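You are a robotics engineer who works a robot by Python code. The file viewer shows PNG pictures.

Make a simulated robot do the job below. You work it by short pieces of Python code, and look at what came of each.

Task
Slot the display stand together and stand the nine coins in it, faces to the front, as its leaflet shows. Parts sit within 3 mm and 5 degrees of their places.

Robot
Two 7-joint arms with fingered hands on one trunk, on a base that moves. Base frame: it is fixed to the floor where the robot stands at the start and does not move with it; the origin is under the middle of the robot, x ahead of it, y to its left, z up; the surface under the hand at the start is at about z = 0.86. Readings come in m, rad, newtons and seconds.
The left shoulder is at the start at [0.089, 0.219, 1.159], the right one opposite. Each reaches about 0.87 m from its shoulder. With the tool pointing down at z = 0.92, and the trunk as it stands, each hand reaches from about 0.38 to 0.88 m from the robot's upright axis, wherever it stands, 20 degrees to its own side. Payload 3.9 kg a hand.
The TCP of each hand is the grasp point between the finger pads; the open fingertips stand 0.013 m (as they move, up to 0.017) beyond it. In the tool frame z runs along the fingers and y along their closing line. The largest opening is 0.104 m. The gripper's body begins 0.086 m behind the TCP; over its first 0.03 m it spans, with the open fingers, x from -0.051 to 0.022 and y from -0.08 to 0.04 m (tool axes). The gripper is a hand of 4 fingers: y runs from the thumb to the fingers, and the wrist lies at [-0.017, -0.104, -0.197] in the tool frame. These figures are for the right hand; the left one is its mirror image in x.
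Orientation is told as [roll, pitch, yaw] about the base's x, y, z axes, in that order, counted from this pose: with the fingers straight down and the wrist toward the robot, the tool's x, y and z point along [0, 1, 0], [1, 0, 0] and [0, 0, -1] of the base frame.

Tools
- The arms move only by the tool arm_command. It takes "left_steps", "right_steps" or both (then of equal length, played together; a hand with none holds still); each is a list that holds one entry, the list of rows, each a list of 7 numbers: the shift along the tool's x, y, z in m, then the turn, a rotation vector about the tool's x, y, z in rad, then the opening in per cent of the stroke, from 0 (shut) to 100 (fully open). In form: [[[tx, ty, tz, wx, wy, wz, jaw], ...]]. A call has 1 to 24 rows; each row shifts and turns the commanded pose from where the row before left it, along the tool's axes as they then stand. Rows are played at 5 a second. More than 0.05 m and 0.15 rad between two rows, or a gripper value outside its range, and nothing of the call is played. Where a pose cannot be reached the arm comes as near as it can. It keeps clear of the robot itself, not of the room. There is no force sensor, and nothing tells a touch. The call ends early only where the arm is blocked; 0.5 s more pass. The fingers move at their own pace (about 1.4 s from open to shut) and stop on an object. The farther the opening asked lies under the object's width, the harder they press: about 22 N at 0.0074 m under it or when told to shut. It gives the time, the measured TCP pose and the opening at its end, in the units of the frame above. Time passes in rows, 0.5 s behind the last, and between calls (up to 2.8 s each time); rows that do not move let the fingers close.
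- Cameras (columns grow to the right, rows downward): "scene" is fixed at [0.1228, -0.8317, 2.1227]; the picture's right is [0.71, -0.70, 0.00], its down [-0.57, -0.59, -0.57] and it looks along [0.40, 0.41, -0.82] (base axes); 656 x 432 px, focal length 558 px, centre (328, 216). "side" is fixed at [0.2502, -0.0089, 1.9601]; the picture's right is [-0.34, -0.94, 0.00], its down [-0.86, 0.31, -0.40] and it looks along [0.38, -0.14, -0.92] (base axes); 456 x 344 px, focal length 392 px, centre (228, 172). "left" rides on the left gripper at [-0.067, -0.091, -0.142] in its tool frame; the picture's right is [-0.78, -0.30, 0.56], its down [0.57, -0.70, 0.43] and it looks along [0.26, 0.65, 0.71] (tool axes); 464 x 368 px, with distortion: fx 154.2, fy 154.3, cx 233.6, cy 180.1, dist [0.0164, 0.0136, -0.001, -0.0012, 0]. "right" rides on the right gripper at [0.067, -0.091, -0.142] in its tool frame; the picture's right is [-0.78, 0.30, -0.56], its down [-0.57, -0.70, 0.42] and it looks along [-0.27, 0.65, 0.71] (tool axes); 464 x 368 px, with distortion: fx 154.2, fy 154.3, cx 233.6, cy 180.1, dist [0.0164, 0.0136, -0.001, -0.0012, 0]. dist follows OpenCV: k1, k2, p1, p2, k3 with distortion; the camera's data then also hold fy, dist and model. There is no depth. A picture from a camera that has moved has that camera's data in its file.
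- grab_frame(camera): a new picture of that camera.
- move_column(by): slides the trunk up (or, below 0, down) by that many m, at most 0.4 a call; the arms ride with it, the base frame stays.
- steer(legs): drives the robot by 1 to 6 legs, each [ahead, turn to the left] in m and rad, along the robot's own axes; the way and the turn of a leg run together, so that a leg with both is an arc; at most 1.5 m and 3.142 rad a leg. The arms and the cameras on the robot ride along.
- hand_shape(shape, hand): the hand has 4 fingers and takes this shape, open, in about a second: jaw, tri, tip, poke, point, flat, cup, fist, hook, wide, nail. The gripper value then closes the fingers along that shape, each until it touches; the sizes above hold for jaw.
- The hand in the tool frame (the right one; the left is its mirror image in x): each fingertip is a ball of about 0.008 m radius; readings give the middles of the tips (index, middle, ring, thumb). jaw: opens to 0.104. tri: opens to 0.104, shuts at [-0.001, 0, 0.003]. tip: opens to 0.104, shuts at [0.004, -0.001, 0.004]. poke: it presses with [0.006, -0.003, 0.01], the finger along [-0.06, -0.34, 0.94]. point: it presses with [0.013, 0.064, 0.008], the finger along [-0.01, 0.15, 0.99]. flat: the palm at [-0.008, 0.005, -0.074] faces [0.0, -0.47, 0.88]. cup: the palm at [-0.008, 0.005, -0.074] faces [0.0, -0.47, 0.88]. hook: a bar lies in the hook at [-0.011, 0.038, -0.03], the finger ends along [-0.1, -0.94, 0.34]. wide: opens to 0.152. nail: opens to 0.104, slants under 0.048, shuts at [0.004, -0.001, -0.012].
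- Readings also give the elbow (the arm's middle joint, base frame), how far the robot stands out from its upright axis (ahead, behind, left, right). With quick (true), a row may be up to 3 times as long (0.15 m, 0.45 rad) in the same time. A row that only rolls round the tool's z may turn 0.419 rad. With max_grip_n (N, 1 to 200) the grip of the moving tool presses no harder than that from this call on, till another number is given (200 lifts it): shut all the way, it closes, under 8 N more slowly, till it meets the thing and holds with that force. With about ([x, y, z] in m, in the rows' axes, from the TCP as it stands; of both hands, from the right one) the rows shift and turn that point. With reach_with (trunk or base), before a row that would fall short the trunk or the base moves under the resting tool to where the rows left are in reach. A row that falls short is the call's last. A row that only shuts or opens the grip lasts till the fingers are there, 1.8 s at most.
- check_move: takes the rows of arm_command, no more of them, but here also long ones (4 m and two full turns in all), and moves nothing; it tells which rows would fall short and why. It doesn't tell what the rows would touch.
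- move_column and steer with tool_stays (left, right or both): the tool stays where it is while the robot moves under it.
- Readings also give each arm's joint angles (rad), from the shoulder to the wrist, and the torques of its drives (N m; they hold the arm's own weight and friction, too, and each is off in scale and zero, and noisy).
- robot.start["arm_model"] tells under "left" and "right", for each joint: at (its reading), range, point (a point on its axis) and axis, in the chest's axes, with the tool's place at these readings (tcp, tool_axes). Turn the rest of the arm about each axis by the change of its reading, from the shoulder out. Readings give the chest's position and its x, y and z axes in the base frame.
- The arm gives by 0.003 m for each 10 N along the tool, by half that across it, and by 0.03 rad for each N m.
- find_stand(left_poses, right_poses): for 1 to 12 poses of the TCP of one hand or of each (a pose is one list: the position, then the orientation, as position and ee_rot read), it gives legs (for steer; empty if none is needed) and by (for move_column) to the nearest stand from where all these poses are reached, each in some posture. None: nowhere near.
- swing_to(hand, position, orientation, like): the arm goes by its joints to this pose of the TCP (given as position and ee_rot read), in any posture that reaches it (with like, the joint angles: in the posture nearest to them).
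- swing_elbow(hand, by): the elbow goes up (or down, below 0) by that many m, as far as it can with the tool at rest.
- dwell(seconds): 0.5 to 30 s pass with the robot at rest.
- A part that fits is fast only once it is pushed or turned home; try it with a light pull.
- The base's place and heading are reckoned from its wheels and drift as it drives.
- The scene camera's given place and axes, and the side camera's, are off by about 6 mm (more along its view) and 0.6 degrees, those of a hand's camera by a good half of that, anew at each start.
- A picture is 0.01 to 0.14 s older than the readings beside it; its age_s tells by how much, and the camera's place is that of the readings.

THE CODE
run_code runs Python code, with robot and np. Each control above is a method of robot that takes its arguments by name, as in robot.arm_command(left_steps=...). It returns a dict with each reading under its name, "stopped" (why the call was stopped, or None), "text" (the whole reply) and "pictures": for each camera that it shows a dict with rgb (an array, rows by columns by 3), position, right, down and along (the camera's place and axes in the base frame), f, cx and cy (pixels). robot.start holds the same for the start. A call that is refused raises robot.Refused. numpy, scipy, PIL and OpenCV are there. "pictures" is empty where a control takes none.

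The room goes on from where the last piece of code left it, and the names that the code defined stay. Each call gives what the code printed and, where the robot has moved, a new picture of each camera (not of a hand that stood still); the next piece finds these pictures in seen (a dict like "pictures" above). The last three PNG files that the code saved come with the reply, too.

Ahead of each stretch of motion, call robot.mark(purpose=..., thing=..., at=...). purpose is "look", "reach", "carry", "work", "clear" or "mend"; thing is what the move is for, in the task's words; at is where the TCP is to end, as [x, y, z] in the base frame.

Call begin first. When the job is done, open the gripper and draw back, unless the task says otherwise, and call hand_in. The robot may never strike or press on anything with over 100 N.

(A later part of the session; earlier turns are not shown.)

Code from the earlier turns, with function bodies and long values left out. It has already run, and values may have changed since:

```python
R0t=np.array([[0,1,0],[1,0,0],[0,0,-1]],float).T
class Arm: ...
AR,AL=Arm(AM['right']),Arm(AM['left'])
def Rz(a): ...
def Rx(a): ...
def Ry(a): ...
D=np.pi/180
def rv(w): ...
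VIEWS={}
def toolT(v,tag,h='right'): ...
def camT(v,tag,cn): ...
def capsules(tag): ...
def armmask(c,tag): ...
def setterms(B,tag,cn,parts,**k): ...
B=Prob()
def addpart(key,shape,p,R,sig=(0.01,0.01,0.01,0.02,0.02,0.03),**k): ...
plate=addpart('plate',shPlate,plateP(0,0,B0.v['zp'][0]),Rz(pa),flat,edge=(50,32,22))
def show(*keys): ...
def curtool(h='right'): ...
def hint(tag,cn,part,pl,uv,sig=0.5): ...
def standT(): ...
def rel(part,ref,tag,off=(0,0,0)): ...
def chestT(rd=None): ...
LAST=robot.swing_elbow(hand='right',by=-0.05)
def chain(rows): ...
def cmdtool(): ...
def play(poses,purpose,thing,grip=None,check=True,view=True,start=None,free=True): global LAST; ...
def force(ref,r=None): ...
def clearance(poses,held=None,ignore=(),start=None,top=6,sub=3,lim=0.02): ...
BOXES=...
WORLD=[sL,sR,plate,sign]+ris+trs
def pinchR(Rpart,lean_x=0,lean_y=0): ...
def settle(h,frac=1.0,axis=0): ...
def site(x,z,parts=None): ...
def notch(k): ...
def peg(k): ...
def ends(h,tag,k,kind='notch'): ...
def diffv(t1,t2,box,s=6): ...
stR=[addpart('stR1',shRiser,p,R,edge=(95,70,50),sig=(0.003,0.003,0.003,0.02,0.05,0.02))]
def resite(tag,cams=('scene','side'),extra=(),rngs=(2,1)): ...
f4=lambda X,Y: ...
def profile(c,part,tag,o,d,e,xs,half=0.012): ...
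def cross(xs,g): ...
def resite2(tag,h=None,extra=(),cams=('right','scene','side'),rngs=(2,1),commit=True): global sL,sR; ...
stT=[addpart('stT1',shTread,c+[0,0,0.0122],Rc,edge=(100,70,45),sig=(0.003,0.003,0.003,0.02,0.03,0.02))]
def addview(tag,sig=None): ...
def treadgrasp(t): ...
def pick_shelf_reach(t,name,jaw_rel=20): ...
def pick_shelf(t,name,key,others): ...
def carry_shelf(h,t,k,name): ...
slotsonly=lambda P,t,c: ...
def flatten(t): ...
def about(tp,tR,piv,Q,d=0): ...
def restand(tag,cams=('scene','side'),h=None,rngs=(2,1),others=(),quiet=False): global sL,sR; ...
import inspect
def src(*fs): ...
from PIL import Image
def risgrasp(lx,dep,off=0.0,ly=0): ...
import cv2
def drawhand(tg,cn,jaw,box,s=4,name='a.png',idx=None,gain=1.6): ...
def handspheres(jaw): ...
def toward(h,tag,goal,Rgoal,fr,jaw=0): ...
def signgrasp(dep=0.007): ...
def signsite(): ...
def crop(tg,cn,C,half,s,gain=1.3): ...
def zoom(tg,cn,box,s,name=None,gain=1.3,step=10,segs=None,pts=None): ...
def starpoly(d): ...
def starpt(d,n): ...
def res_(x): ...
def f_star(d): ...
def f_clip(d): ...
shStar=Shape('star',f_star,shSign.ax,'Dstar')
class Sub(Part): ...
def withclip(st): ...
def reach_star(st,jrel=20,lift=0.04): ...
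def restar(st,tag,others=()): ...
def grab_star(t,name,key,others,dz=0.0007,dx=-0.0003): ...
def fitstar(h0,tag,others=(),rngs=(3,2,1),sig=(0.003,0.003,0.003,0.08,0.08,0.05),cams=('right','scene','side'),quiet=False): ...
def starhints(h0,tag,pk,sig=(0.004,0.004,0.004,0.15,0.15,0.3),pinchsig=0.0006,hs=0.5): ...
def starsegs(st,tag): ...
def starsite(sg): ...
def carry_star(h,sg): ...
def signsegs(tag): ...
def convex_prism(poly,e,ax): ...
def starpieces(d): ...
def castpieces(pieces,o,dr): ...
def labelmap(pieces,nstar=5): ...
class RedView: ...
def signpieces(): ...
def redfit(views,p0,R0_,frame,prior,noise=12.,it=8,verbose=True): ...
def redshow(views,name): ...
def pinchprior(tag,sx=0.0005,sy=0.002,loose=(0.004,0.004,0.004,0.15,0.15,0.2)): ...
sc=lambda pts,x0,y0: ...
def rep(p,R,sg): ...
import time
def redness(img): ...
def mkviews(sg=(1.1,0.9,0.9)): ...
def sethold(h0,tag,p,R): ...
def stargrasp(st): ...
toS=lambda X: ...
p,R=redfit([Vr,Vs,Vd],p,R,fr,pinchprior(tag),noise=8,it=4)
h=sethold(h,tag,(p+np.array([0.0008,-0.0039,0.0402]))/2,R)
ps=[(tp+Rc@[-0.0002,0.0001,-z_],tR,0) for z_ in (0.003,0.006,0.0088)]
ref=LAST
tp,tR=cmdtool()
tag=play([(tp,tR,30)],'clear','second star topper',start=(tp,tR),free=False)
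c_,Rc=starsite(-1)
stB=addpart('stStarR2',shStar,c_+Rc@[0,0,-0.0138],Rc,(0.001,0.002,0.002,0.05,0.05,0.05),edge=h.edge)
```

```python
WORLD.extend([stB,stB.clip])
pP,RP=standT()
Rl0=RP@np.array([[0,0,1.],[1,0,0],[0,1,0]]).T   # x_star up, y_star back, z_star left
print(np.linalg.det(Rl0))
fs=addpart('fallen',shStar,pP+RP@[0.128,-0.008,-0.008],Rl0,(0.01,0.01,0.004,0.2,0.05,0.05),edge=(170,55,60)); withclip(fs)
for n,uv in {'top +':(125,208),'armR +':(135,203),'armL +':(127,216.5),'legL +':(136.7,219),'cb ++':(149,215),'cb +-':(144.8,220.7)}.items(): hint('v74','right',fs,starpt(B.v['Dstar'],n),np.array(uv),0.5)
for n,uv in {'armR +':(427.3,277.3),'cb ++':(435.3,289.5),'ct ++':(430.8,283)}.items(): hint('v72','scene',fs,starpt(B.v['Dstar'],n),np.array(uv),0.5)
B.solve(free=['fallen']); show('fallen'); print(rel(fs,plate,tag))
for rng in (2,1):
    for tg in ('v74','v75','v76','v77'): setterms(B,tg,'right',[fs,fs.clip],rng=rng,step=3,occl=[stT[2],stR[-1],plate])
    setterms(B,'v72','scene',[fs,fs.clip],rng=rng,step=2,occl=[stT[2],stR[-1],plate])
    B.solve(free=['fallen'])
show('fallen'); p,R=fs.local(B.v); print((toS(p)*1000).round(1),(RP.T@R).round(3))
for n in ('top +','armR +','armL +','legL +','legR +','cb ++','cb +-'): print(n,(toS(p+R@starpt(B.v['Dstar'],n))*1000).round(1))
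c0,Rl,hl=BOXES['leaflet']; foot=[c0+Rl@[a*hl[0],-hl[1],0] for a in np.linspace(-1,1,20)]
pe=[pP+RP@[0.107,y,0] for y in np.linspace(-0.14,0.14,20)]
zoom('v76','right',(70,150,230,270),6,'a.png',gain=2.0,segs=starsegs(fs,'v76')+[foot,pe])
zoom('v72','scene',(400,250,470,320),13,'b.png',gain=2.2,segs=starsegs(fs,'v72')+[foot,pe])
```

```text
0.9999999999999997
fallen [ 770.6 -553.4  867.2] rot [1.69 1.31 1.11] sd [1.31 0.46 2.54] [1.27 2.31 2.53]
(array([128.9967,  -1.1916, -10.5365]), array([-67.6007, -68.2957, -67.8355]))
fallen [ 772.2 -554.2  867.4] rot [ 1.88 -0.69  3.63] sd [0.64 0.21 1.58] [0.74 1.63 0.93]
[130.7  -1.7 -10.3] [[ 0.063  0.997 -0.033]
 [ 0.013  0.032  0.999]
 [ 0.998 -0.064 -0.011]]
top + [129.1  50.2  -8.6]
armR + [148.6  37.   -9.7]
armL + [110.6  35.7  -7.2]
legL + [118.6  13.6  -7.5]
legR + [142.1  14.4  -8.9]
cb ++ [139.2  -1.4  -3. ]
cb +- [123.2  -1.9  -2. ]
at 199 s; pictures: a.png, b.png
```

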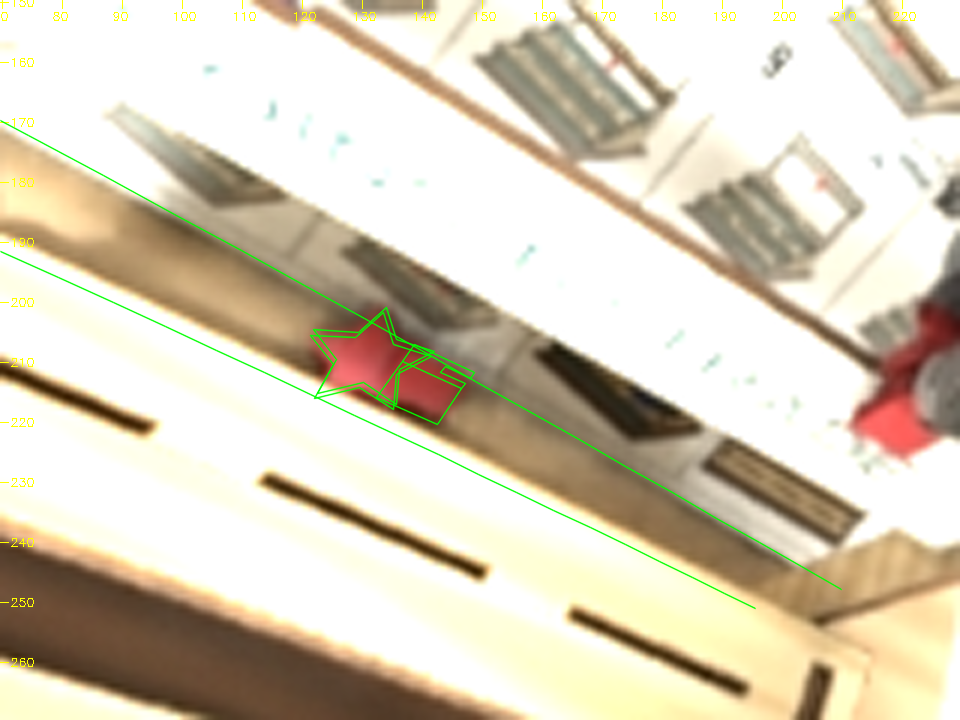

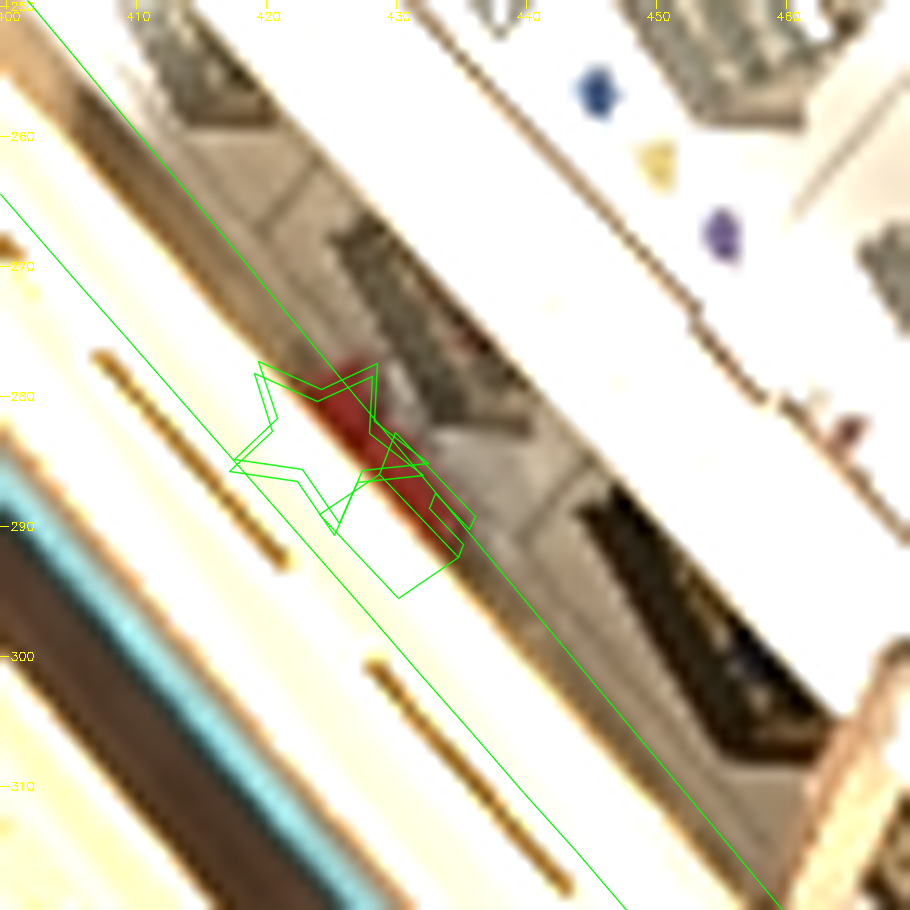

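```python
am=robot.start['arm_model']['right']
print({k:v for k,v in am.items() if k!='joints'} if isinstance(am,dict) else am)
if isinstance(am,dict) and 'joints' in am:
    for j in am['joints']: print(j)
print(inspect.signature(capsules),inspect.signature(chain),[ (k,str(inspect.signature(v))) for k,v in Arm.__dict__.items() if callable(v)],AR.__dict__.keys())
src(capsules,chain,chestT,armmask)
pp,RR,ps_,ax_=AR.fk(np.array(LAST['right_joint angles']),True)
for a,b in zip(ps_,ax_): print('point in tool',((a-pp)@RR).round(3),'axis',(b@RR).round(3))
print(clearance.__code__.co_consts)
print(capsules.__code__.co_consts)
```

```text
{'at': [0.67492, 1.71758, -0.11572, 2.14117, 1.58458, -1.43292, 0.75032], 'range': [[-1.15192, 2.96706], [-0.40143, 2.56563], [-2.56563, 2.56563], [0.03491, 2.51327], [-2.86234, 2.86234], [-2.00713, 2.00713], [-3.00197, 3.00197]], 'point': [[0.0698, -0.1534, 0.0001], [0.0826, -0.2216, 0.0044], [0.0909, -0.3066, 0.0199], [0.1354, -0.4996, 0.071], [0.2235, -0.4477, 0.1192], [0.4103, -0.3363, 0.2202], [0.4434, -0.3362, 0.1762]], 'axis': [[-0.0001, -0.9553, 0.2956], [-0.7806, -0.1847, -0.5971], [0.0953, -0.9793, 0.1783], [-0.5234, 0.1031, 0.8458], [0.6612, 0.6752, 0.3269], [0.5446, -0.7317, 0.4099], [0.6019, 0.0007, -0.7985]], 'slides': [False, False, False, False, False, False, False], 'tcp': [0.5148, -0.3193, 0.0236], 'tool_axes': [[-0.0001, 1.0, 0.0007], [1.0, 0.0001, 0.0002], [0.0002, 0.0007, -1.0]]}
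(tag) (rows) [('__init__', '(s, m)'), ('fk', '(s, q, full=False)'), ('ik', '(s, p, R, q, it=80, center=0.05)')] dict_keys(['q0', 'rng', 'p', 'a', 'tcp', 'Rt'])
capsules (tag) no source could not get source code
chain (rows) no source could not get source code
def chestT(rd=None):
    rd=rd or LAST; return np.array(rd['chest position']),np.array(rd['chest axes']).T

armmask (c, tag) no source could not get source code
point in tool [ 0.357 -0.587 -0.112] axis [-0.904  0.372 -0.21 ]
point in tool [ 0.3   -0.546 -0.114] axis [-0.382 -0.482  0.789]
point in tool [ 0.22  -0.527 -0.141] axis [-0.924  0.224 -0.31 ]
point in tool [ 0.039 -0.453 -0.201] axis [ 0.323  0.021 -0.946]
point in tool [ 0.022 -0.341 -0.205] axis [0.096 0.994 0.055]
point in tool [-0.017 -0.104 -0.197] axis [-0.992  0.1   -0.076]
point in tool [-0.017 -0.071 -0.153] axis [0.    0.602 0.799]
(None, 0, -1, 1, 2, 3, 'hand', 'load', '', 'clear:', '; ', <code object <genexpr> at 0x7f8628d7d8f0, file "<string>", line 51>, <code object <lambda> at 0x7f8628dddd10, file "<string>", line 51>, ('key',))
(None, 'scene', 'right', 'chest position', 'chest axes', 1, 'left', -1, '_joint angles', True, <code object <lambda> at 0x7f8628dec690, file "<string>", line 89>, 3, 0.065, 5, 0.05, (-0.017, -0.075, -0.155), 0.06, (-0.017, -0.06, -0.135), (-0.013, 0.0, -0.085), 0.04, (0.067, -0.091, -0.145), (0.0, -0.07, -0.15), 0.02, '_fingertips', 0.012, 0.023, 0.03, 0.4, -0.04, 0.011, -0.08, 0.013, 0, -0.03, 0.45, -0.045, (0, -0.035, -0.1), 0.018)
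at 199 s; pictures: none, as the robot has not moved
```

```python
def armpts(q,ch,CA):
    pp,RR,ps_,ax_=AR.fk(np.array(q),True); return ch+CA@pp,CA@RR,ch+np.array(ps_)@CA.T,np.array(ax_)@CA.T
def circ(cam,C,r_):
    dv=C-cam.t; dv=dv/np.linalg.norm(dv); a=np.cross(dv,[0,0,1.]); a/=np.linalg.norm(a); b=np.cross(dv,a); th=np.linspace(0,2*np.pi,30)
    return list(C+r_*(np.cos(th)[:,None]*a+np.sin(th)[:,None]*b))
ims=[]
for tg,cn in (('v77','scene'),('v66','scene'),('v59','scene'),('v66','side'),('v67','side'),('v59','side')):
    rd=VIEWS[(tg,'right')].read; ch,CA=chestT(rd); P_,R_,J_,A_=armpts(rd['right_joint angles'],ch,CA); cam=camT(B.v,tg,cn)
    W=J_[5]; uv=cam.proj(W*0.8+J_[3]*0.1+P_*0.1).astype(int); hw=75 if cn=='scene' else 55
    x0=int(np.clip(uv[0]-hw,0,VIEWS[(tg,cn)].img.shape[1]-2*hw)); y0=max(uv[1]-hw,0)
    segs=[[J_[3],J_[4],W,J_[6],J_[6]+A_[6]*0.12],[W-A_[5]*0.06,W+A_[5]*0.06],circ(cam,W,0.05),circ(cam,W-A_[4]*0.08,0.04),circ(cam,W-A_[4]*0.2,0.04),circ(cam,P_+R_@[0.067,-0.091,-0.142],0.015),circ(cam,P_,0.01),circ(cam,J_[6],0.04)]
    im=zoom(tg,cn,(x0,y0,x0+2*hw,y0+2*hw),3 if cn=='scene' else 4,segs=segs,gain=1.4,step=50); ims.append(cv2.resize(im,(450,450)))
Image.fromarray(np.vstack([np.hstack(ims[:3]),np.hstack(ims[3:])])).save('a.png')
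```

```text
at 199 s; pictures: a.png
```

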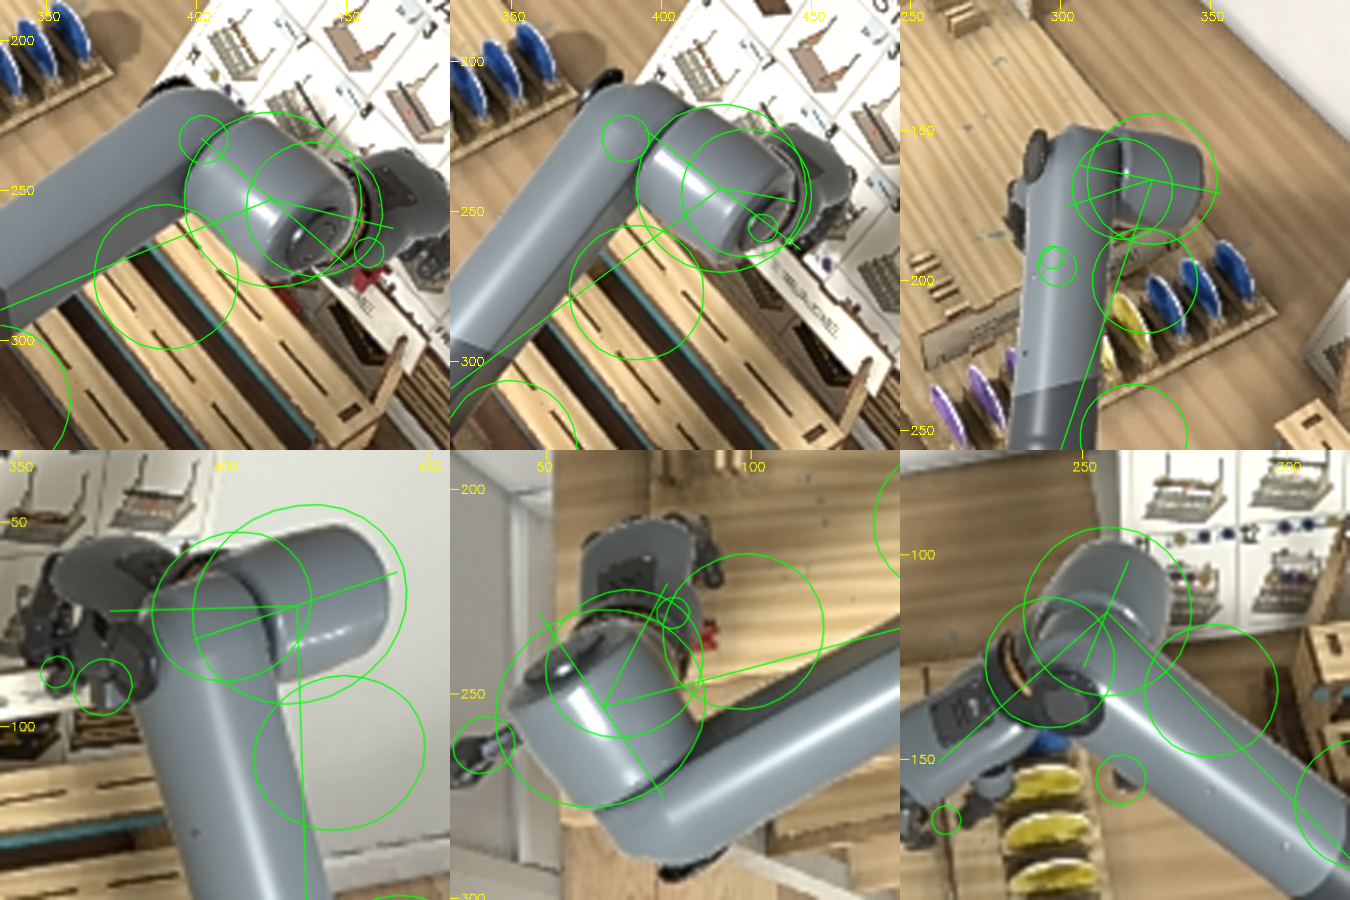

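```python
def armspheres(q,ch,CA):
    P_,R_,J_,A_=armpts(q,ch,CA); W=J_[5]; a5,a6,a7=A_[4],A_[5],A_[6]; S=[]; nm=[]
    for f_ in np.linspace(0,1,9): S.append(np.r_[W-a6*0.064*(1-f_)**0.9-a5*0.24*f_,0.034+0.004*f_]); nm.append('fore%d'%round(f_*8))
    for f_ in (0.3,0.6,1.0): S.append(np.r_[J_[4]*(1-f_)+J_[3]*f_,0.048]); nm.append('elbow')
    b=np.cross(a6,a7)
    for t_ in (-0.025,0,0.025):
        for k in range(8): S.append(np.r_[W+a6*t_+0.02*(np.cos(k*np.pi/4)*a7+np.sin(k*np.pi/4)*b),0.019]); nm.append('wrist')
    for k in range(8): S.append(np.r_[W+a7*0.042+0.02*(np.cos(k*np.pi/4)*a6+np.sin(k*np.pi/4)*b),0.017]); nm.append('flange')
    return np.array(S),nm
ims=[]
for tg,cn in (('v77','scene'),('v66','scene'),('v59','scene'),('v66','side'),('v67','side'),('v59','side')):
    rd=VIEWS[(tg,'right')].read; ch,CA=chestT(rd); P_,R_,J_,A_=armpts(rd['right_joint angles'],ch,CA); cam=camT(B.v,tg,cn)
    W=J_[5]; uv=cam.proj(W*0.7+J_[3]*0.3).astype(int); hw=100 if cn=='scene' else 80
    x0=int(np.clip(uv[0]-hw,0,VIEWS[(tg,cn)].img.shape[1]-2*hw)); y0=max(uv[1]-hw,0)
    S,nm=armspheres(rd['right_joint angles'],ch,CA)
    im=zoom(tg,cn,(x0,y0,x0+2*hw,y0+2*hw),3,segs=[circ(cam,q[:3],q[3]) for q in S],gain=1.4,step=50); ims.append(cv2.resize(im,(450,450),interpolation=cv2.INTER_AREA))
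Image.fromarray(np.vstack([np.hstack(ims[:3]),np.hstack(ims[3:])])).save('a.png')
ims=[]
for tg,cn,jw in (('v59','side',15),('v48','side',12),('v54','side',50),('v67','scene',15),('v72','scene',15),('v61','scene',4)):
    tp,tR=toolT(B.v,tg); cam=camT(B.v,tg,cn); uv=cam.proj(tp+tR@[0,-0.03,-0.08]).astype(int); hw=50 if cn=='scene' else 40
    S,nm=handspheres(jw); S=S[[0,3,6,9,20,23,26,29,30,33,36,39,40,43,50]]
    im=zoom(tg,cn,(uv[0]-hw,uv[1]-hw,uv[0]+hw,uv[1]+hw),6,segs=[circ(cam,tp+tR@q[:3],q[3]) for q in S],gain=1.6,step=50); ims.append(cv2.resize(im,(450,450),interpolation=cv2.INTER_AREA))
Image.fromarray(np.vstack([np.hstack(ims[:3]),np.hstack(ims[3:])])).save('b.png')
```

```text
at 199 s; pictures: a.png, b.png
```

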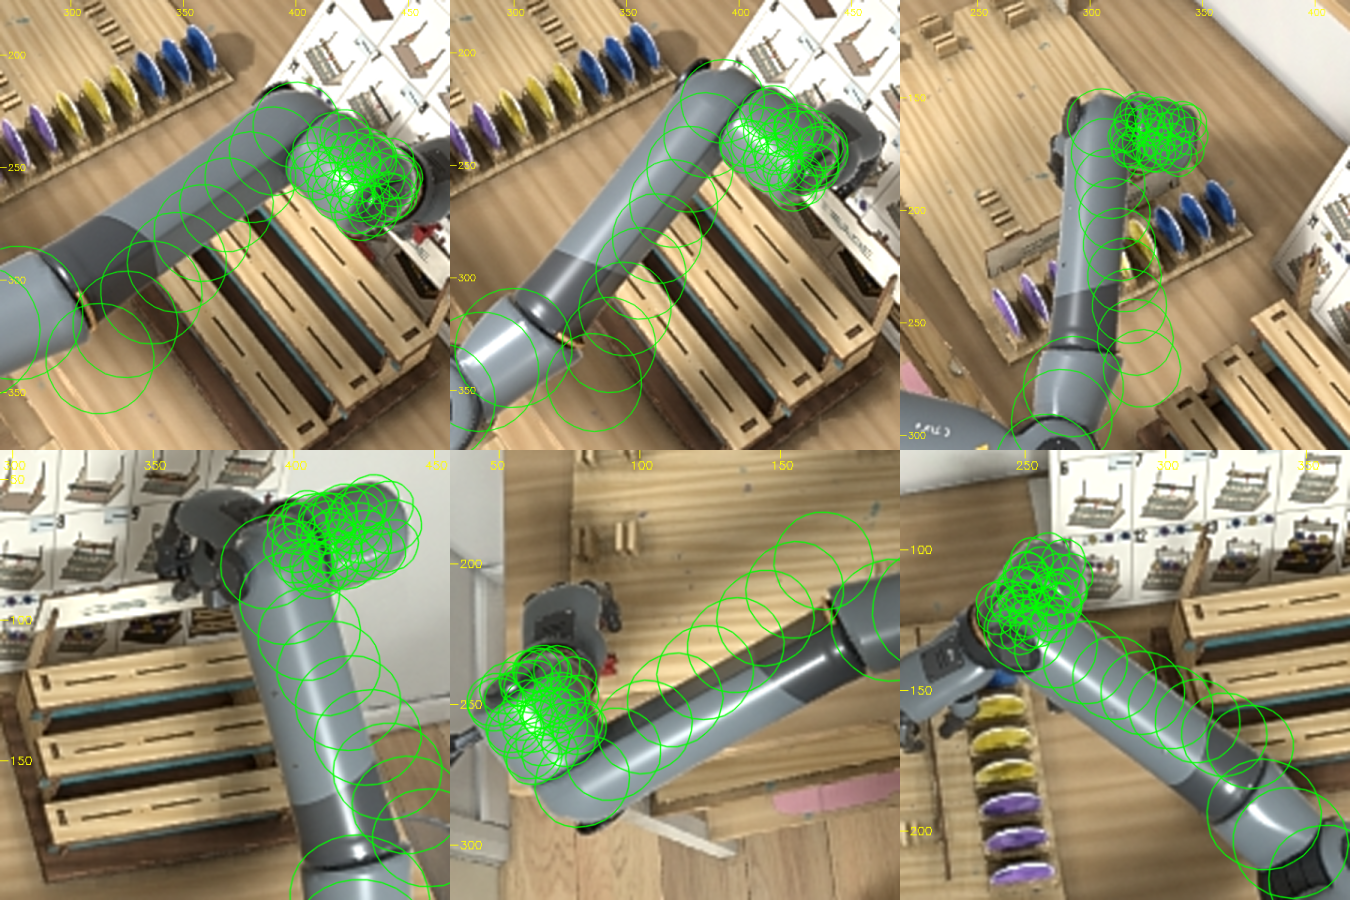

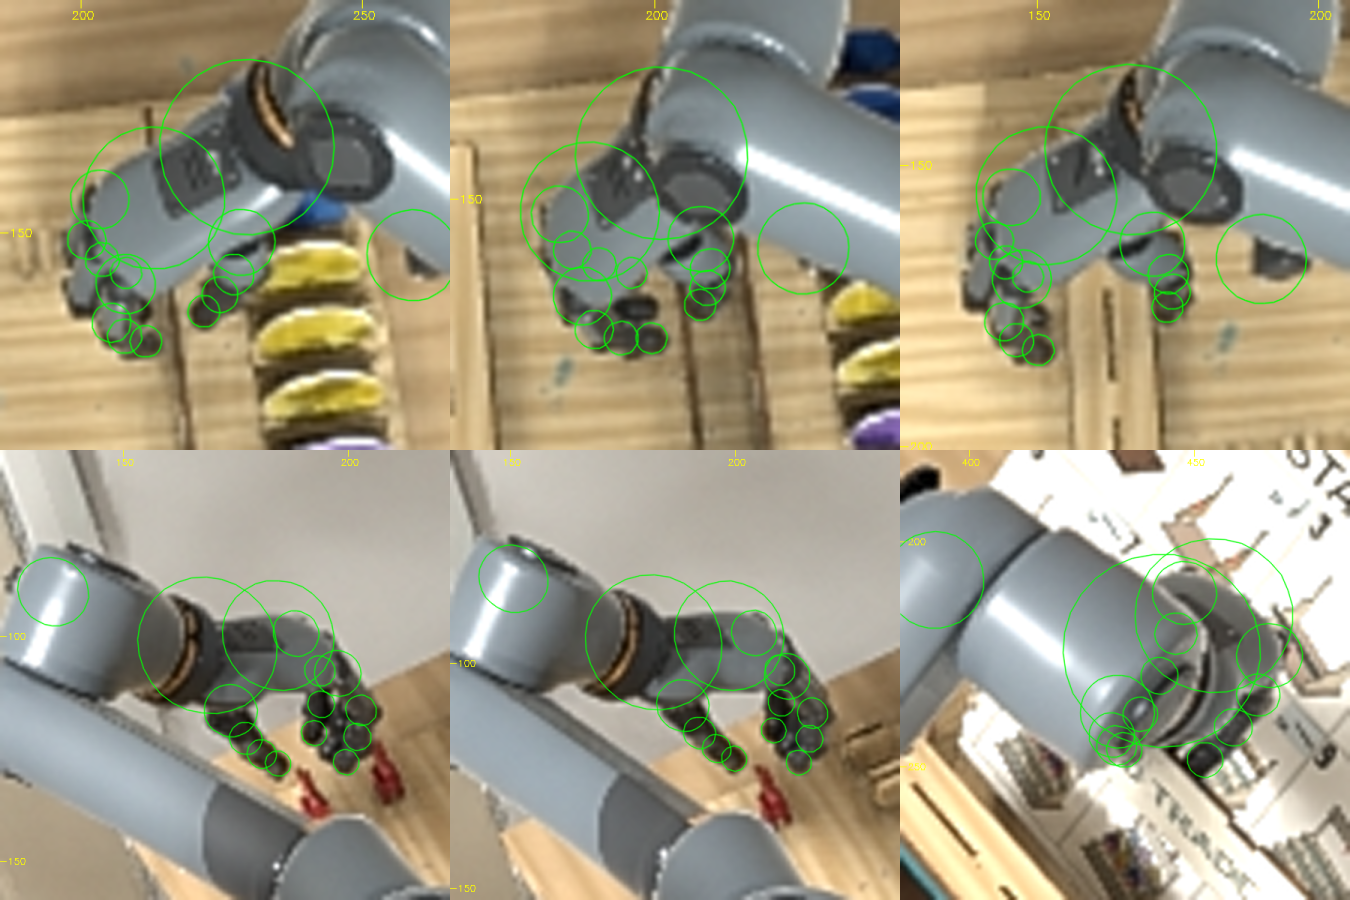

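```python
def armspheres(q,ch,CA):
    P_,R_,J_,A_=armpts(q,ch,CA); W=J_[5]; a5,a6,a7=A_[4],A_[5],A_[6]; S=[]; nm=[]
    for f_ in np.linspace(0,1,10): S.append(np.r_[(W-a6*0.062)*(1-f_)+J_[4]*f_,0.034]); nm.append('fore')
    for f_ in (0.2,0.6,1.0): S.append(np.r_[J_[4]*(1-f_)+J_[3]*f_,0.05]); nm.append('elbow')
    b=np.cross(a6,a7)
    for t_ in (-0.025,0,0.025):
        for k in range(8): S.append(np.r_[W+a6*t_+0.02*(np.cos(k*np.pi/4)*a7+np.sin(k*np.pi/4)*b),0.02]); nm.append('wrist')
    return np.array(S),nm
def chainS(kn,n=3):
    kn=np.array(kn,float); return [kn[j]*(1-f_)+kn[j+1]*f_ for j in range(len(kn)-1) for f_ in np.arange(n)/n]+[kn[-1]]
def bodyS():
    S=[];nm=[]
    for x in (-0.031,-0.013,0.003): a=chainS([(x,0.018,-0.083,0.021),(x,-0.04,-0.12,0.022)]); S+=a; nm+=['palm']*len(a)
    S+=[np.array([-0.005,-0.036,-0.088,0.022]),np.array([-0.017,-0.056,-0.133,0.034]),np.array([-0.017,-0.075,-0.158,0.037])]; nm+=['thenar','flange','flange']
    a=chainS([(0.067,-0.093,-0.146,0.016),(0.015,-0.075,-0.15,0.01)]); S+=a; nm+=['cam']*len(a); return S,nm
def pointS():
    S=chainS([(0.013,0.063,0.0,0.008),(0.013,0.060,-0.02,0.009),(0.013,0.051,-0.046,0.0105),(0.012,0.027,-0.076,0.013)]); nm=['tip']+['index']*(len(S)-1)
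    for x in (-0.011,-0.035):
        a=chainS([(x,0.026,-0.075,0.013),(x,0.03,-0.035,0.011),(x,0.01,-0.02,0.01),(x,-0.008,-0.035,0.009)],2); S+=a; nm+=['curl']*len(a)
    a=chainS([(-0.002,-0.035,-0.06,0.016),(0.005,-0.027,-0.033,0.011),(0.01,-0.008,-0.02,0.009)],2); S+=a; nm+=['thumb']*len(a)
    a,b=bodyS(); return np.array(S+a),nm+b
def mkenv():
    pP,RP=standT(); E={}
    def sb(n,x0,x1,y0,y1,z0,z1): E[n]=(pP+RP@np.array([x0+x1,y0+y1,z0+z1])/2000,RP,np.array([x1-x0,y1-y0,z1-z0])/2000)
    sb('plate',-113,107,-140,140,-15,0); sb('sign',85.5,90.5,-135,135,160,214.5); sb('starB',80,96,-90,-50,200,252)
    for k in range(3): sb('shelf%d'%k,-92.5+60*k,-48+60*k,-134,134,28+35.2*k,41+35.2*k); sb('riser%d'%k,-88+60*k,-83+60*k,-135,135,4+35.2*k,28+35.2*k)
    for sg in (1,-1):
        sb('post%d'%sg,77.5,98.3,sg*120-2.3,sg*120+2.3,0,200)
        for k in range(3): sb('side%d%d'%(sg,k),-95+60*k,98.3,sg*120-2.3,sg*120+2.3,0,28+35.2*k)
    for k in ('leaflet','shelf','table','tray','coins'): E['wallshelf' if k=='shelf' else k]=BOXES[k]
    return E
ENV=mkenv()
def envd(S,E=None,skip=()):
    E=E or ENV; ks=[k for k in E if k not in skip]; out=np.empty((len(ks),len(S)))
    for i,k in enumerate(ks):
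        c0,R,hl=E[k]; q=np.abs((S[:,:3]-c0)@R)-hl; out[i]=np.linalg.norm(np.maximum(q,0),axis=1)+np.minimum(q.max(1),0)-S[:,3]
    return out,ks
def worst(S,nm,n=4,skip=(),E=None):
    dd,ks=envd(S,E,skip); res={}
    for i,j in zip(*np.where(dd<0.04)): k=nm[j]+'-'+ks[i]; res[k]=min(res.get(k,1),dd[i,j])
    return '; '.join('%s %.0f'%(k,v*1000) for k,v in sorted(res.items(),key=lambda a:a[1])[:n])
PS,PN=pointS(); TIP=PS[0,:3]; AX7=np.array([0,0.602,0.799]); WR=np.array([-0.017,-0.104,-0.197])
def axR(back,left,roll):
    """hand whose roll axis leans `back` and `left` (wrist side) from straight down, rolled by `roll` (0: back of the hand to the back)"""
    return RP@Ry(back*D)@Rx(-left*D)@Rz(roll*D)@R0t@Rx(np.arctan2(0.602,0.799))
print(axR(0,0,0)@AX7)
def handat(tip,R,S=PS,T0=TIP): return np.c_[(S[:,:3]-T0)@R.T+tip,S[:,3]]
PSw=np.vstack([PS,np.r_[WR,0.05]]); PNw=PN+['wrist']
ys=[-0.014,0.03,0.07,0.11,0.15]; res=[]
for back in range(-4,30,3):
    for left in range(-40,31,10):
        for roll in range(-180,180,20):
            R=axR(back,left,roll); m=[]
            for y in ys:
                S=handat(pP+RP@[0.127,y,-0.005],R,PSw); m.append(envd(S[4:])[0].min())
            res.append((min(m),back,left,roll,m))
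res.sort(key=lambda a:-a[0])
for a in res[:25]: print('%.1f'%(a[0]*1000),a[1:4],(np.array(a[4])*1000).round(0),worst(handat(pP+RP@[0.127,ys[int(np.argmin(a[4]))],-0.005],axR(*a[1:4]),PSw)[4:],PNw[4:]))
```

```text
[-0.0001  0.0006 -1.0004]
1.4 (14, 0, 0) [1. 3. 4. 2. 1.] index-leaflet 1; palm-leaflet 7; curl-leaflet 10; thumb-shelf2 16
1.0 (11, 10, 20) [1. 2. 4. 5. 6.] palm-leaflet 1; curl-leaflet 3; index-leaflet 5; cam-sign 7
-1.0 (17, 0, 0) [-1.  0.  2.  2.  4.] index-leaflet -1; palm-leaflet 2; curl-leaflet 6; thumb-shelf2 20
-1.1 (11, 0, 0) [ 4.  5.  7.  2. -1.] thumb-post1 -1; curl-side11 -1; curl-side12 -1; curl-post1 -1
-1.4 (17, -10, -20) [-1.  1.  2. -1.  0.] thumb-side12 -1; thumb-post1 -1; thumb-side11 -1; index-leaflet 3
-1.5 (17, 20, -20) [ 0.  2. -0. -2.  2.] curl-side11 -2; curl-side12 -2; curl-post1 -2; index-leaflet 4
-1.5 (20, 10, -40) [ 1.  2.  3. -2.  1.] curl-side11 -2; curl-side12 -2; curl-post1 -2; index-leaflet 5
-1.6 (23, 10, -40) [-2. -0.  1.  1.  3.] index-leaflet -2; palm-leaflet 4; curl-leaflet 18; cam-leaflet 22
-1.7 (17, 30, 0) [-2. -0.  1.  2.  4.] index-leaflet -2; palm-leaflet 3; curl-leaflet 8; index-table 21
-2.0 (14, 30, 0) [ 1.  2. -2.  3.  6.] thumb-post1 -2; thumb-side12 -2; index-leaflet 3; thumb-side11 8
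-2.2 (20, 20, -20) [-2. -1.  0.  1.  3.] index-leaflet -2; palm-leaflet 3; curl-leaflet 13; index-table 23
-3.0 (-1, -10, 160) [-3. -2. -0. -1.  2.] curl-leaflet -3; thumb-leaflet -1; wrist-starB 3; index-plate 14
-3.1 (20, -10, -20) [-3. -2. -0.  1.  0.] index-leaflet -3; palm-leaflet 1; curl-leaflet 10; index-table 22
-3.2 (14, -10, -20) [ 2.  3.  4. -3. -2.] thumb-side12 -3; thumb-post1 -3; thumb-side11 -3; index-leaflet 6
-3.4 (20, -30, -40) [-2. -1.  0.  2. -3.] curl-side11 -3; curl-side12 -3; curl-post1 -3; index-leaflet 3
-3.4 (-1, -20, 160) [-3. -2. -1.  1. -1.] thumb-leaflet -3; curl-leaflet -1; wrist-starB 1; index-plate 13
-3.4 (20, 10, 0) [-3. -2. -1. -3.  2.] thumb-side12 -3; thumb-post1 -3; thumb-side11 -2; index-leaflet 1
-3.5 (20, 20, 0) [-3. -2. -1. -1.  2.] index-leaflet -3; palm-leaflet -1; curl-leaflet 4; index-table 21
-3.5 (20, 0, 0) [-3. -2. -1.  0.  2.] index-leaflet -3; palm-leaflet -3; curl-leaflet 2; index-table 23
-3.5 (17, 20, 0) [-1.  0.  2. -3.  4.] thumb-post1 -3; thumb-side12 -3; thumb-side11 -3; index-leaflet 3
-3.5 (2, 0, -180) [-4. -2. -3. -3.  2.] thumb-leaflet -4; curl-leaflet 4; index-plate 14; wrist-sign 21
-3.6 (11, -20, -140) [-1.  1.  2. -4. -1.] curl-side12 -4; curl-post1 -4; palm-side12 -2; palm-post1 -2
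-3.6 (23, 0, -40) [-2. -1.  1.  2. -4.] curl-side11 -4; curl-side12 -4; curl-post1 -4; index-leaflet 3
-3.8 (20, 30, 0) [-4. -2. -1.  0.  1.] index-leaflet -4; palm-leaflet -1; curl-leaflet 4; index-table 20
-3.9 (2, 10, -180) [-4. -2. -2.  0.  1.] thumb-leaflet -4; curl-leaflet 0; index-plate 14; wrist-sign 16
at 199 s; pictures: none, as the robot has not moved
```

```python
def gridsegs(z,xs,ys): return [[np.array([x,y,z]) for y in np.linspace(ys[0],ys[-1],12)] for x in xs]+[[np.array([x,y,z]) for x in np.linspace(xs[0],xs[-1],12)] for y in ys]
zoom('v67','scene',(0,140,420,432),2.6,'a.png',gain=1.6,step=50) if False else None
Image.fromarray(zoom('v54','scene',(0,140,420,432),3,gain=1.6,step=50)).save('a.png')
Image.fromarray(zoom('v66','side',(0,180,456,344),3,gain=1.6,step=50)).save('b.png')
Image.fromarray(zoom('v67','side',(0,180,456,344),3,gain=1.6,step=50)).save('c.png')
```

```text
at 199 s; pictures: a.png, b.png, c.png
```

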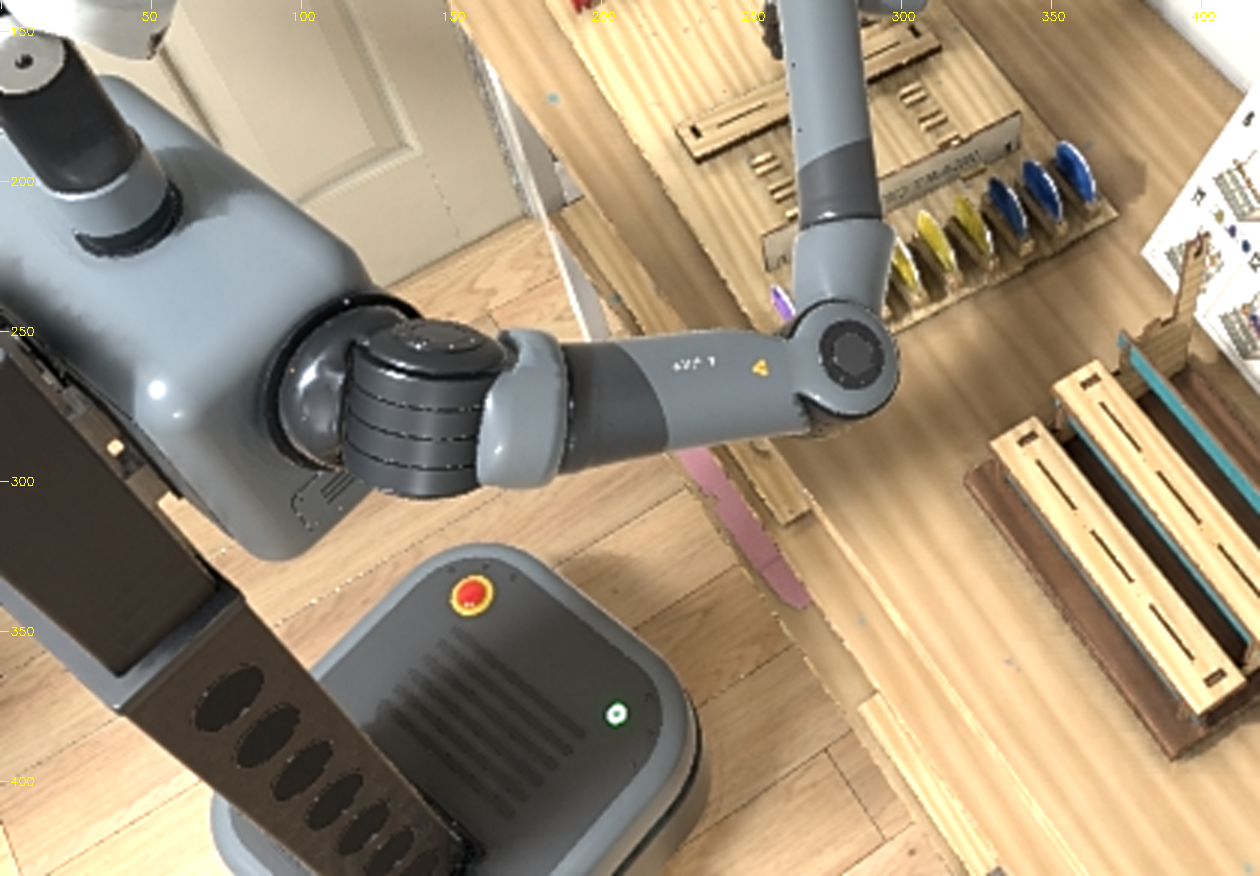

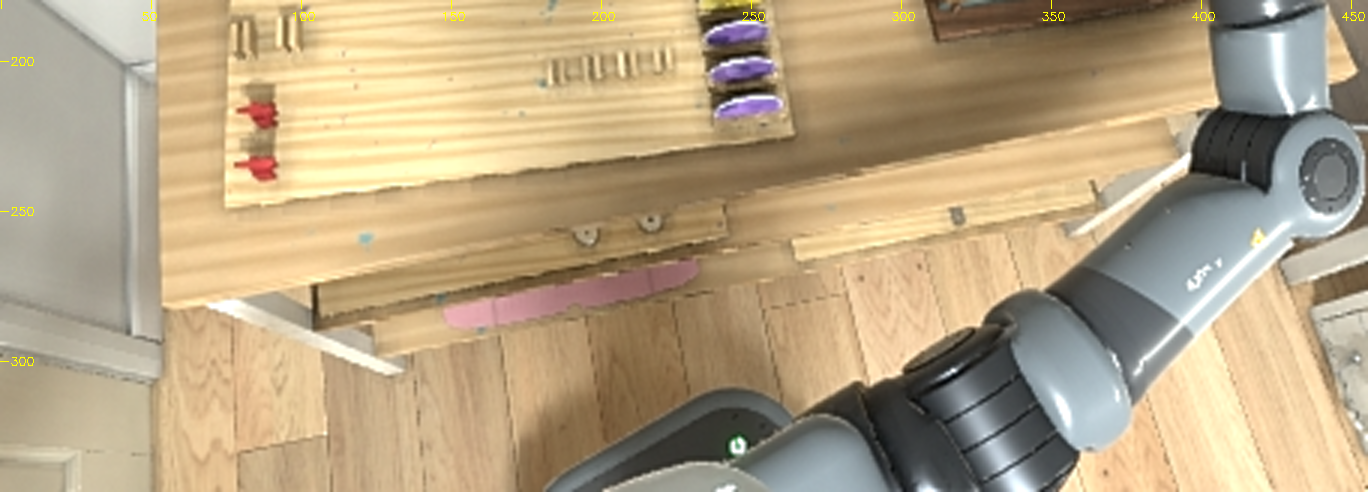

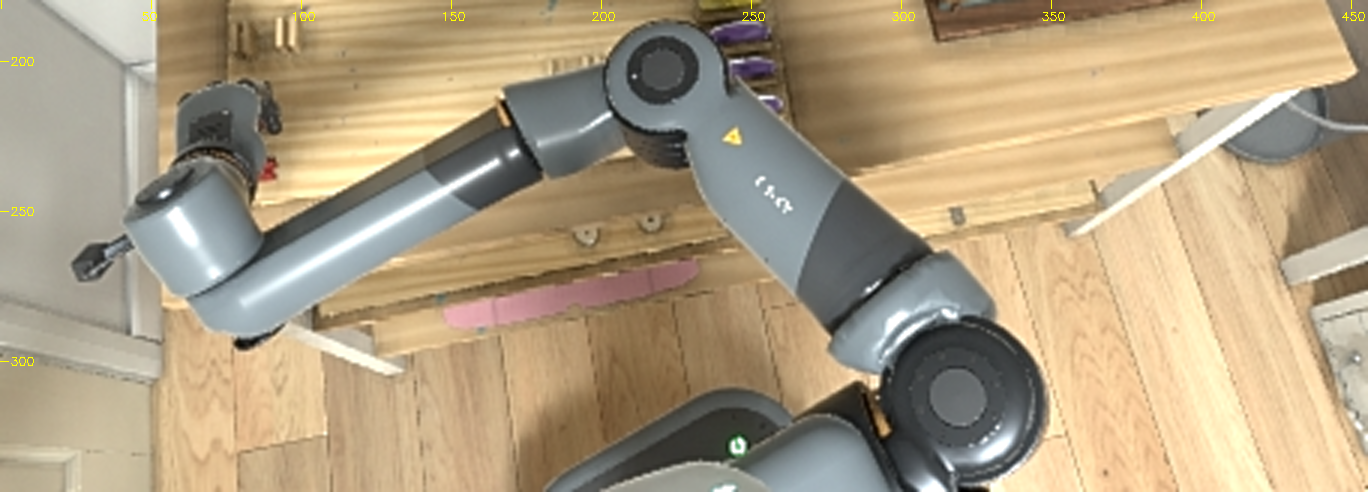

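```python
cs,cd=camT(B.v,'v54','scene'),camT(B.v,'v66','side')
def tri2(a,ua,b,ub):
    d1,d2=a.ray(np.array(ua,float)),b.ray(np.array(ub,float)); A=np.array([d1,-d2]).T; t_=np.linalg.lstsq(A,b.t-a.t,rcond=None)[0]; P1,P2=a.t+t_[0]*d1,b.t+t_[1]*d2; return (P1+P2)/2,np.linalg.norm(P1-P2)
bx,by,bh=LAST['robot x, y, heading']; toB=lambda X:Rz(bh).T@(X-[bx,by,0])
c0,Rt_,hl=BOXES['table']; toT=lambda X:Rt_.T@(X-c0)+[hl[0],0,c0[2]]
X,e=tri2(cs,(205.5,377.5),cd,(245.5,328)); print('button',X,e,toB(X))
for uv in ((160,321),(175,324),(215,356),(230,378),(234,398),(222,413),(70,412),(105,357)):
    print(uv,[toB(cs.plane(np.array(uv,float),np.array([0,0,z])))[:2].round(3).tolist() for z in (X[2],0.15)])
for uv in ((183,342),(235,310),(250,309),(262,317)): print('side',uv,[toB(cd.plane(np.array(uv,float),np.array([0,0,z])))[:2].round(3).tolist() for z in (X[2],0.15)])
for n,uv in (('leg R',(357,258)),('leg L',(132,304)),('stool leg',(428,273)),('stool leg2',(427,266)),('bucket',(425,228)),('box',(437,283)),('box2',(452,330))): Y=cd.plane(np.array(uv,float),np.zeros(3)); print(n,Y.round(3),'table frame',toT(Y).round(3))
X,e=tri2(cs,(268,341),cd,(232,268)); print('pink',toT(X).round(3),e)
X,e=tri2(cs,(261,315),cd,(242,259)); print('board corner',toT(X).round(3),e)
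X,e=tri2(cs,(286,376),cd,(265,267)); print('board2 corner',toT(X).round(3),e)
print('robot in table frame',toT(np.array([bx,by,0])),bh/D+8.7)
```

```text
button [ 0.2863 -0.0849  0.245 ] 0.0001546912459603107 [ 0.1433 -0.1174  0.245 ]
(160, 321) [[0.195, 0.159], [0.212, 0.209]]
(175, 324) [[0.22, 0.108], [0.238, 0.155]]
(215, 356) [[0.219, -0.091], [0.236, -0.053]]
(230, 378) [[0.192, -0.185], [0.209, -0.153]]
(234, 398) [[0.15, -0.242], [0.165, -0.212]]
(222, 413) [[0.09, -0.244], [0.101, -0.214]]
(70, 412) [[-0.207, 0.157], [-0.211, 0.206]]
(105, 357) [[-0.014, 0.212], [-0.008, 0.265]]
side (183, 342) [[0.217, 0.129], [0.222, 0.138]]
side (235, 310) [[0.224, -0.113], [0.23, -0.117]]
side (250, 309) [[0.198, -0.17], [0.202, -0.177]]
side (262, 317) [[0.148, -0.197], [0.149, -0.206]]
leg R [ 0.409 -0.729  0.   ] table frame [ 0.025 -0.549  0.   ]
leg L [0.571 0.376 0.   ] table frame [0.017 0.568 0.   ]
stool leg [ 0.228 -1.021  0.   ] table frame [-0.11  -0.865  0.   ]
stool leg2 [ 0.259 -1.034  0.   ] table frame [-0.077 -0.873  0.   ]
bucket [ 0.43  -1.125  0.   ] table frame [ 0.105 -0.937  0.   ]
box [ 0.172 -1.037 -0.   ] table frame [-0.163 -0.889 -0.   ]
box2 [-0.034 -0.989 -0.   ] table frame [-0.374 -0.873 -0.   ]
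pink [0.058 0.076 0.2  ] 0.0027468687498164246
board corner [0.036 0.043 0.497] 0.003734589541739678
board2 corner [ 0.038 -0.069  0.194] 0.002700185090757143
robot in table frame [-0.3662  0.138   0.    ] 17.58084582452776
at 199 s; pictures: none, as the robot has not moved
```

```python
def flatS(tips=None):
    tips=np.array(tips if tips is not None else [(0.012,0.103,-0.02),(-0.011,0.105,-0.019),(-0.035,0.099,-0.023),(0.042,0.0,-0.05)])
    S=[];nm=[]
    for i,x in enumerate((0.012,-0.011,-0.035)):
        a=chainS([np.r_[tips[i],0.008],(x,0.027,-0.076,0.013)],6); S+=a; nm+=['tip']+['finger']*(len(a)-1)
    a=chainS([(0.005,-0.03,-0.085,0.018),np.r_[tips[3],0.009]],4); S+=a; nm+=['thumb']*len(a)
    a,b=bodyS(); return np.array(S+a),nm+b
FS,FN=flatS()
def chest_at(tx,ty,psi,z):
    c0,Rt_,hl=BOXES['table']; b=c0+Rt_@[tx-hl[0],ty,0]; hd=np.arctan2(Rt_[1,0],Rt_[0,0])+psi*D; return np.r_[b[:2]+Rz(hd)[:2,:2]@[-0.004,0],z],Rz(hd)
print(chest_at(-0.3662,0.138,17.58,1.148),chestT())
def family(p,R,ch,CA,q0,n=8,stepq=0.25):
    pl,Rl=CA.T@(p-ch),CA.T@R; q,e,m,_=AR.ik(pl,Rl,np.array(q0),center=0.05); q,e,m,_=AR.ik(pl,Rl,q,center=0)
    if e>0.001: return []
    out=[(q,m)]
    for sg in (1,-1):
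        qq=q.copy(); prev=None
        for k in range(n):
            pp,RR,ps,ax=AR.fk(qq,True); J=np.vstack([np.cross(ax,pp-ps).T,ax.T]); nv=np.linalg.svd(J)[2][-1]
            nv=nv*(np.sign(nv@prev) if prev is not None else sg); prev=nv
            qq,e,m,ps=AR.ik(pl,Rl,qq+nv*stepq,it=15,center=0)
            if e<0.001: out.append((qq.copy(),m))
            else: break
    return out
def tippose(y,back,left,roll,x=0.128,z=-0.005,T0=None):
    R=axR(back,left,roll); return pP+RP@[x,y,z]-R@(FS[0,:3] if T0 is None else T0),R
for back in (20,24,28,32):
    for left in (0,15,30):
        print(back,left,[ '%.0f'%(1000*envd(np.array([s_ for s_,n_ in zip(np.c_[FS[:,:3]@R.T+p,FS[:,3]],FN) if n_!='tip']),skip=('table','plate'))[0].min()) for p,R in [tippose(y,back,left,0) for y in (-0.014,0.05,0.11,0.17)]], worst(np.c_[FS[:,:3]@tippose(0.11,back,left,0)[1].T+tippose(0.11,back,left,0)[0],FS[:,3]],FN,5))
qn=np.array(LAST['right_joint angles']); t0_=time.time()
for base in ((-0.30,0.05,35),(-0.30,-0.05,25),(-0.31,-0.12,15),(-0.30,0.15,40)):
    for z in (1.15,1.28,1.40):
        ch,CA=chest_at(*base,z)
        for back,left in ((24,12),(24,25)):
            p,R=tippose(-0.014,back,left,0); F=family(p,R,ch,CA,qn,n=5); o=[]
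            for q,m in F:
                S,nm=armspheres(q,ch,CA); o.append((min(envd(S)[0].min()/0.02,m/0.3),envd(S)[0].min(),m,armpts(q,ch,CA)[2][3][2],q))
            if o: a=max(o,key=lambda a:a[0]); print(base,z,back,left,'clear %.0f margin %.2f elbow z %.2f'%(a[1]*1000,a[2],a[3]),a[4].round(2),'n ok',sum(b[1]>0.005 for b in o),'/',len(o))
print(time.time()-t0_)
```

```text
(array([0.1227, 0.0083, 1.148 ]), array([[ 0.988 , -0.1544,  0.    ],
       [ 0.1544,  0.988 ,  0.    ],
       [ 0.    ,  0.    ,  1.    ]])) (array([0.1225, 0.01  , 1.1479]), array([[ 0.9885, -0.1513,  0.0001],
       [ 0.1513,  0.9885, -0.0001],
       [-0.0001,  0.0001,  1.    ]]))
20 0 ['-0', '-0', '-8', '6'] thumb-post1 -8; thenar-sign -0; tip-table 2; thumb-side12 2; thenar-post1 5
20 15 ['0', '0', '-9', '20'] thenar-post1 -9; thenar-sign 0; thumb-post1 1; tip-table 4; flange-post1 5
20 30 ['3', '-10', '17', '20'] tip-table 4; tip-leaflet 12; tip-plate 13; finger-plate 14; finger-table 17
24 0 ['9', '9', '1', '14'] thumb-post1 1; tip-table 2; thumb-side12 7; thenar-sign 9; tip-leaflet 10
24 15 ['9', '8', '1', '18'] thenar-post1 1; tip-table 4; thumb-post1 8; thenar-sign 9; tip-leaflet 11
24 30 ['10', '-10', '17', '19'] tip-table 4; tip-leaflet 12; tip-plate 13; finger-plate 15; finger-table 17
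28 0 ['11', '13', '9', '17'] tip-table 2; thumb-post1 9; tip-leaflet 10; thumb-side12 13; tip-plate 13
28 15 ['11', '9', '11', '17'] tip-table 4; tip-leaflet 11; thenar-post1 11; tip-plate 13; finger-leaflet 15
28 30 ['12', '-8', '15', '17'] tip-table 4; tip-leaflet 11; tip-plate 13; finger-leaflet 15; finger-plate 16
32 0 ['10', '12', '14', '16'] tip-table 2; tip-leaflet 11; tip-plate 13; finger-leaflet 14; finger-table 16
32 15 ['10', '12', '14', '16'] tip-table 4; tip-leaflet 10; tip-plate 13; finger-leaflet 14; finger-table 18
32 30 ['10', '-2', '14', '16'] tip-table 4; tip-leaflet 10; tip-plate 13; finger-leaflet 14; finger-table 16
(-0.3, 0.05, 35) 1.15 24 12 clear 32 margin 0.34 elbow z 1.24 [ 1.59  1.9  -2.06  1.37  1.88 -1.67  0.22] n ok 11 / 11
(-0.3, 0.05, 35) 1.15 24 25 clear 11 margin 0.30 elbow z 1.24 [ 1.62  1.88 -2.08  1.53  1.68 -1.7   0.37] n ok 11 / 11
(-0.3, 0.05, 35) 1.28 24 12 clear 45 margin 0.64 elbow z 1.33 [ 1.13  1.67 -1.92  1.23  2.02 -1.36  0.19] n ok 11 / 11
(-0.3, 0.05, 35) 1.28 24 25 clear 21 margin 0.51 elbow z 1.34 [ 1.27  1.65 -2.06  1.39  1.8  -1.37  0.4 ] n ok 11 / 11
(-0.3, 0.05, 35) 1.4 24 12 clear 49 margin 0.75 elbow z 1.35 [ 0.72  1.34 -1.63  0.86  2.02 -1.26  0.12] n ok 11 / 11
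(-0.3, 0.05, 35) 1.4 24 25 clear 25 margin 0.55 elbow z 1.37 [ 0.97  1.31 -2.01  1.04  1.94 -1.18  0.34] n ok 11 / 11
(-0.3, -0.05, 25) 1.15 24 12 clear 37 margin 0.37 elbow z 1.26 [ 1.79  1.52 -2.15  1.44  2.04 -1.64  0.47] n ok 10 / 10
(-0.3, -0.05, 25) 1.15 24 25 clear 17 margin 0.26 elbow z 1.28 [ 1.88  1.39 -2.31  1.51  1.96 -1.64  0.56] n ok 9 / 9
(-0.3, -0.05, 25) 1.28 24 12 clear 43 margin 0.57 elbow z 1.33 [ 1.4   1.36 -2.    1.32  2.01 -1.41  0.46] n ok 11 / 11
(-0.3, -0.05, 25) 1.28 24 25 clear 21 margin 0.41 elbow z 1.34 [ 1.51  1.25 -2.16  1.37  1.91 -1.44  0.59] n ok 11 / 11
(-0.3, -0.05, 25) 1.4 24 12 clear 46 margin 0.71 elbow z 1.36 [ 1.08  1.1  -1.86  0.98  1.99 -1.29  0.38] n ok 11 / 11
(-0.3, -0.05, 25) 1.4 24 25 clear 23 margin 0.38 elbow z 1.37 [ 1.25  0.95 -2.19  1.02  2.03 -1.26  0.5 ] n ok 11 / 11
(-0.31, -0.12, 15) 1.15 24 12 clear 37 margin 0.35 elbow z 1.25 [ 1.76  1.06 -2.05  1.22  2.17 -1.66  0.53] n ok 8 / 8
(-0.31, -0.12, 15) 1.15 24 25 clear 16 margin 0.33 elbow z 1.26 [ 1.82  0.91 -2.18  1.23  2.12 -1.68  0.57] n ok 8 / 8
(-0.31, -0.12, 15) 1.28 24 12 clear 41 margin 0.49 elbow z 1.30 [ 1.44  0.93 -1.91  1.08  2.04 -1.51  0.52] n ok 10 / 10
(-0.31, -0.12, 15) 1.28 24 25 clear 20 margin 0.35 elbow z 1.31 [ 1.58  0.74 -2.21  1.04  2.12 -1.49  0.56] n ok 10 / 10
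(-0.31, -0.12, 15) 1.4 24 12 clear 41 margin 0.50 elbow z 1.31 [ 1.12  0.59 -1.68  0.53  1.85 -1.49  0.35] n ok 11 / 11
(-0.3, 0.15, 40) 1.15 24 12 clear 32 margin 0.43 elbow z 1.23 [ 1.36  1.9  -2.11  0.99  2.01 -1.57 -0.15] n ok 11 / 11
(-0.3, 0.15, 40) 1.15 24 25 clear 16 margin 0.50 elbow z 1.26 [-0.5   2.07 -0.39  1.22  2.02 -1.44  0.03] n ok 11 / 11
(-0.3, 0.15, 40) 1.28 24 12 clear 47 margin 0.64 elbow z 1.29 [ 0.68  1.62 -1.7   0.78  2.2  -1.36 -0.19] n ok 11 / 11
(-0.3, 0.15, 40) 1.28 24 25 clear 26 margin 0.46 elbow z 1.32 [ 1.05  1.7  -2.1   1.12  1.97 -1.23  0.09] n ok 11 / 11
(-0.3, 0.15, 40) 1.4 24 25 clear 29 margin 0.53 elbow z 1.32 [ 0.65  1.24 -1.97  0.57  2.23 -1.15 -0.06] n ok 11 / 11
4.418269634246826
at 199 s; pictures: none, as the robot has not moved
```

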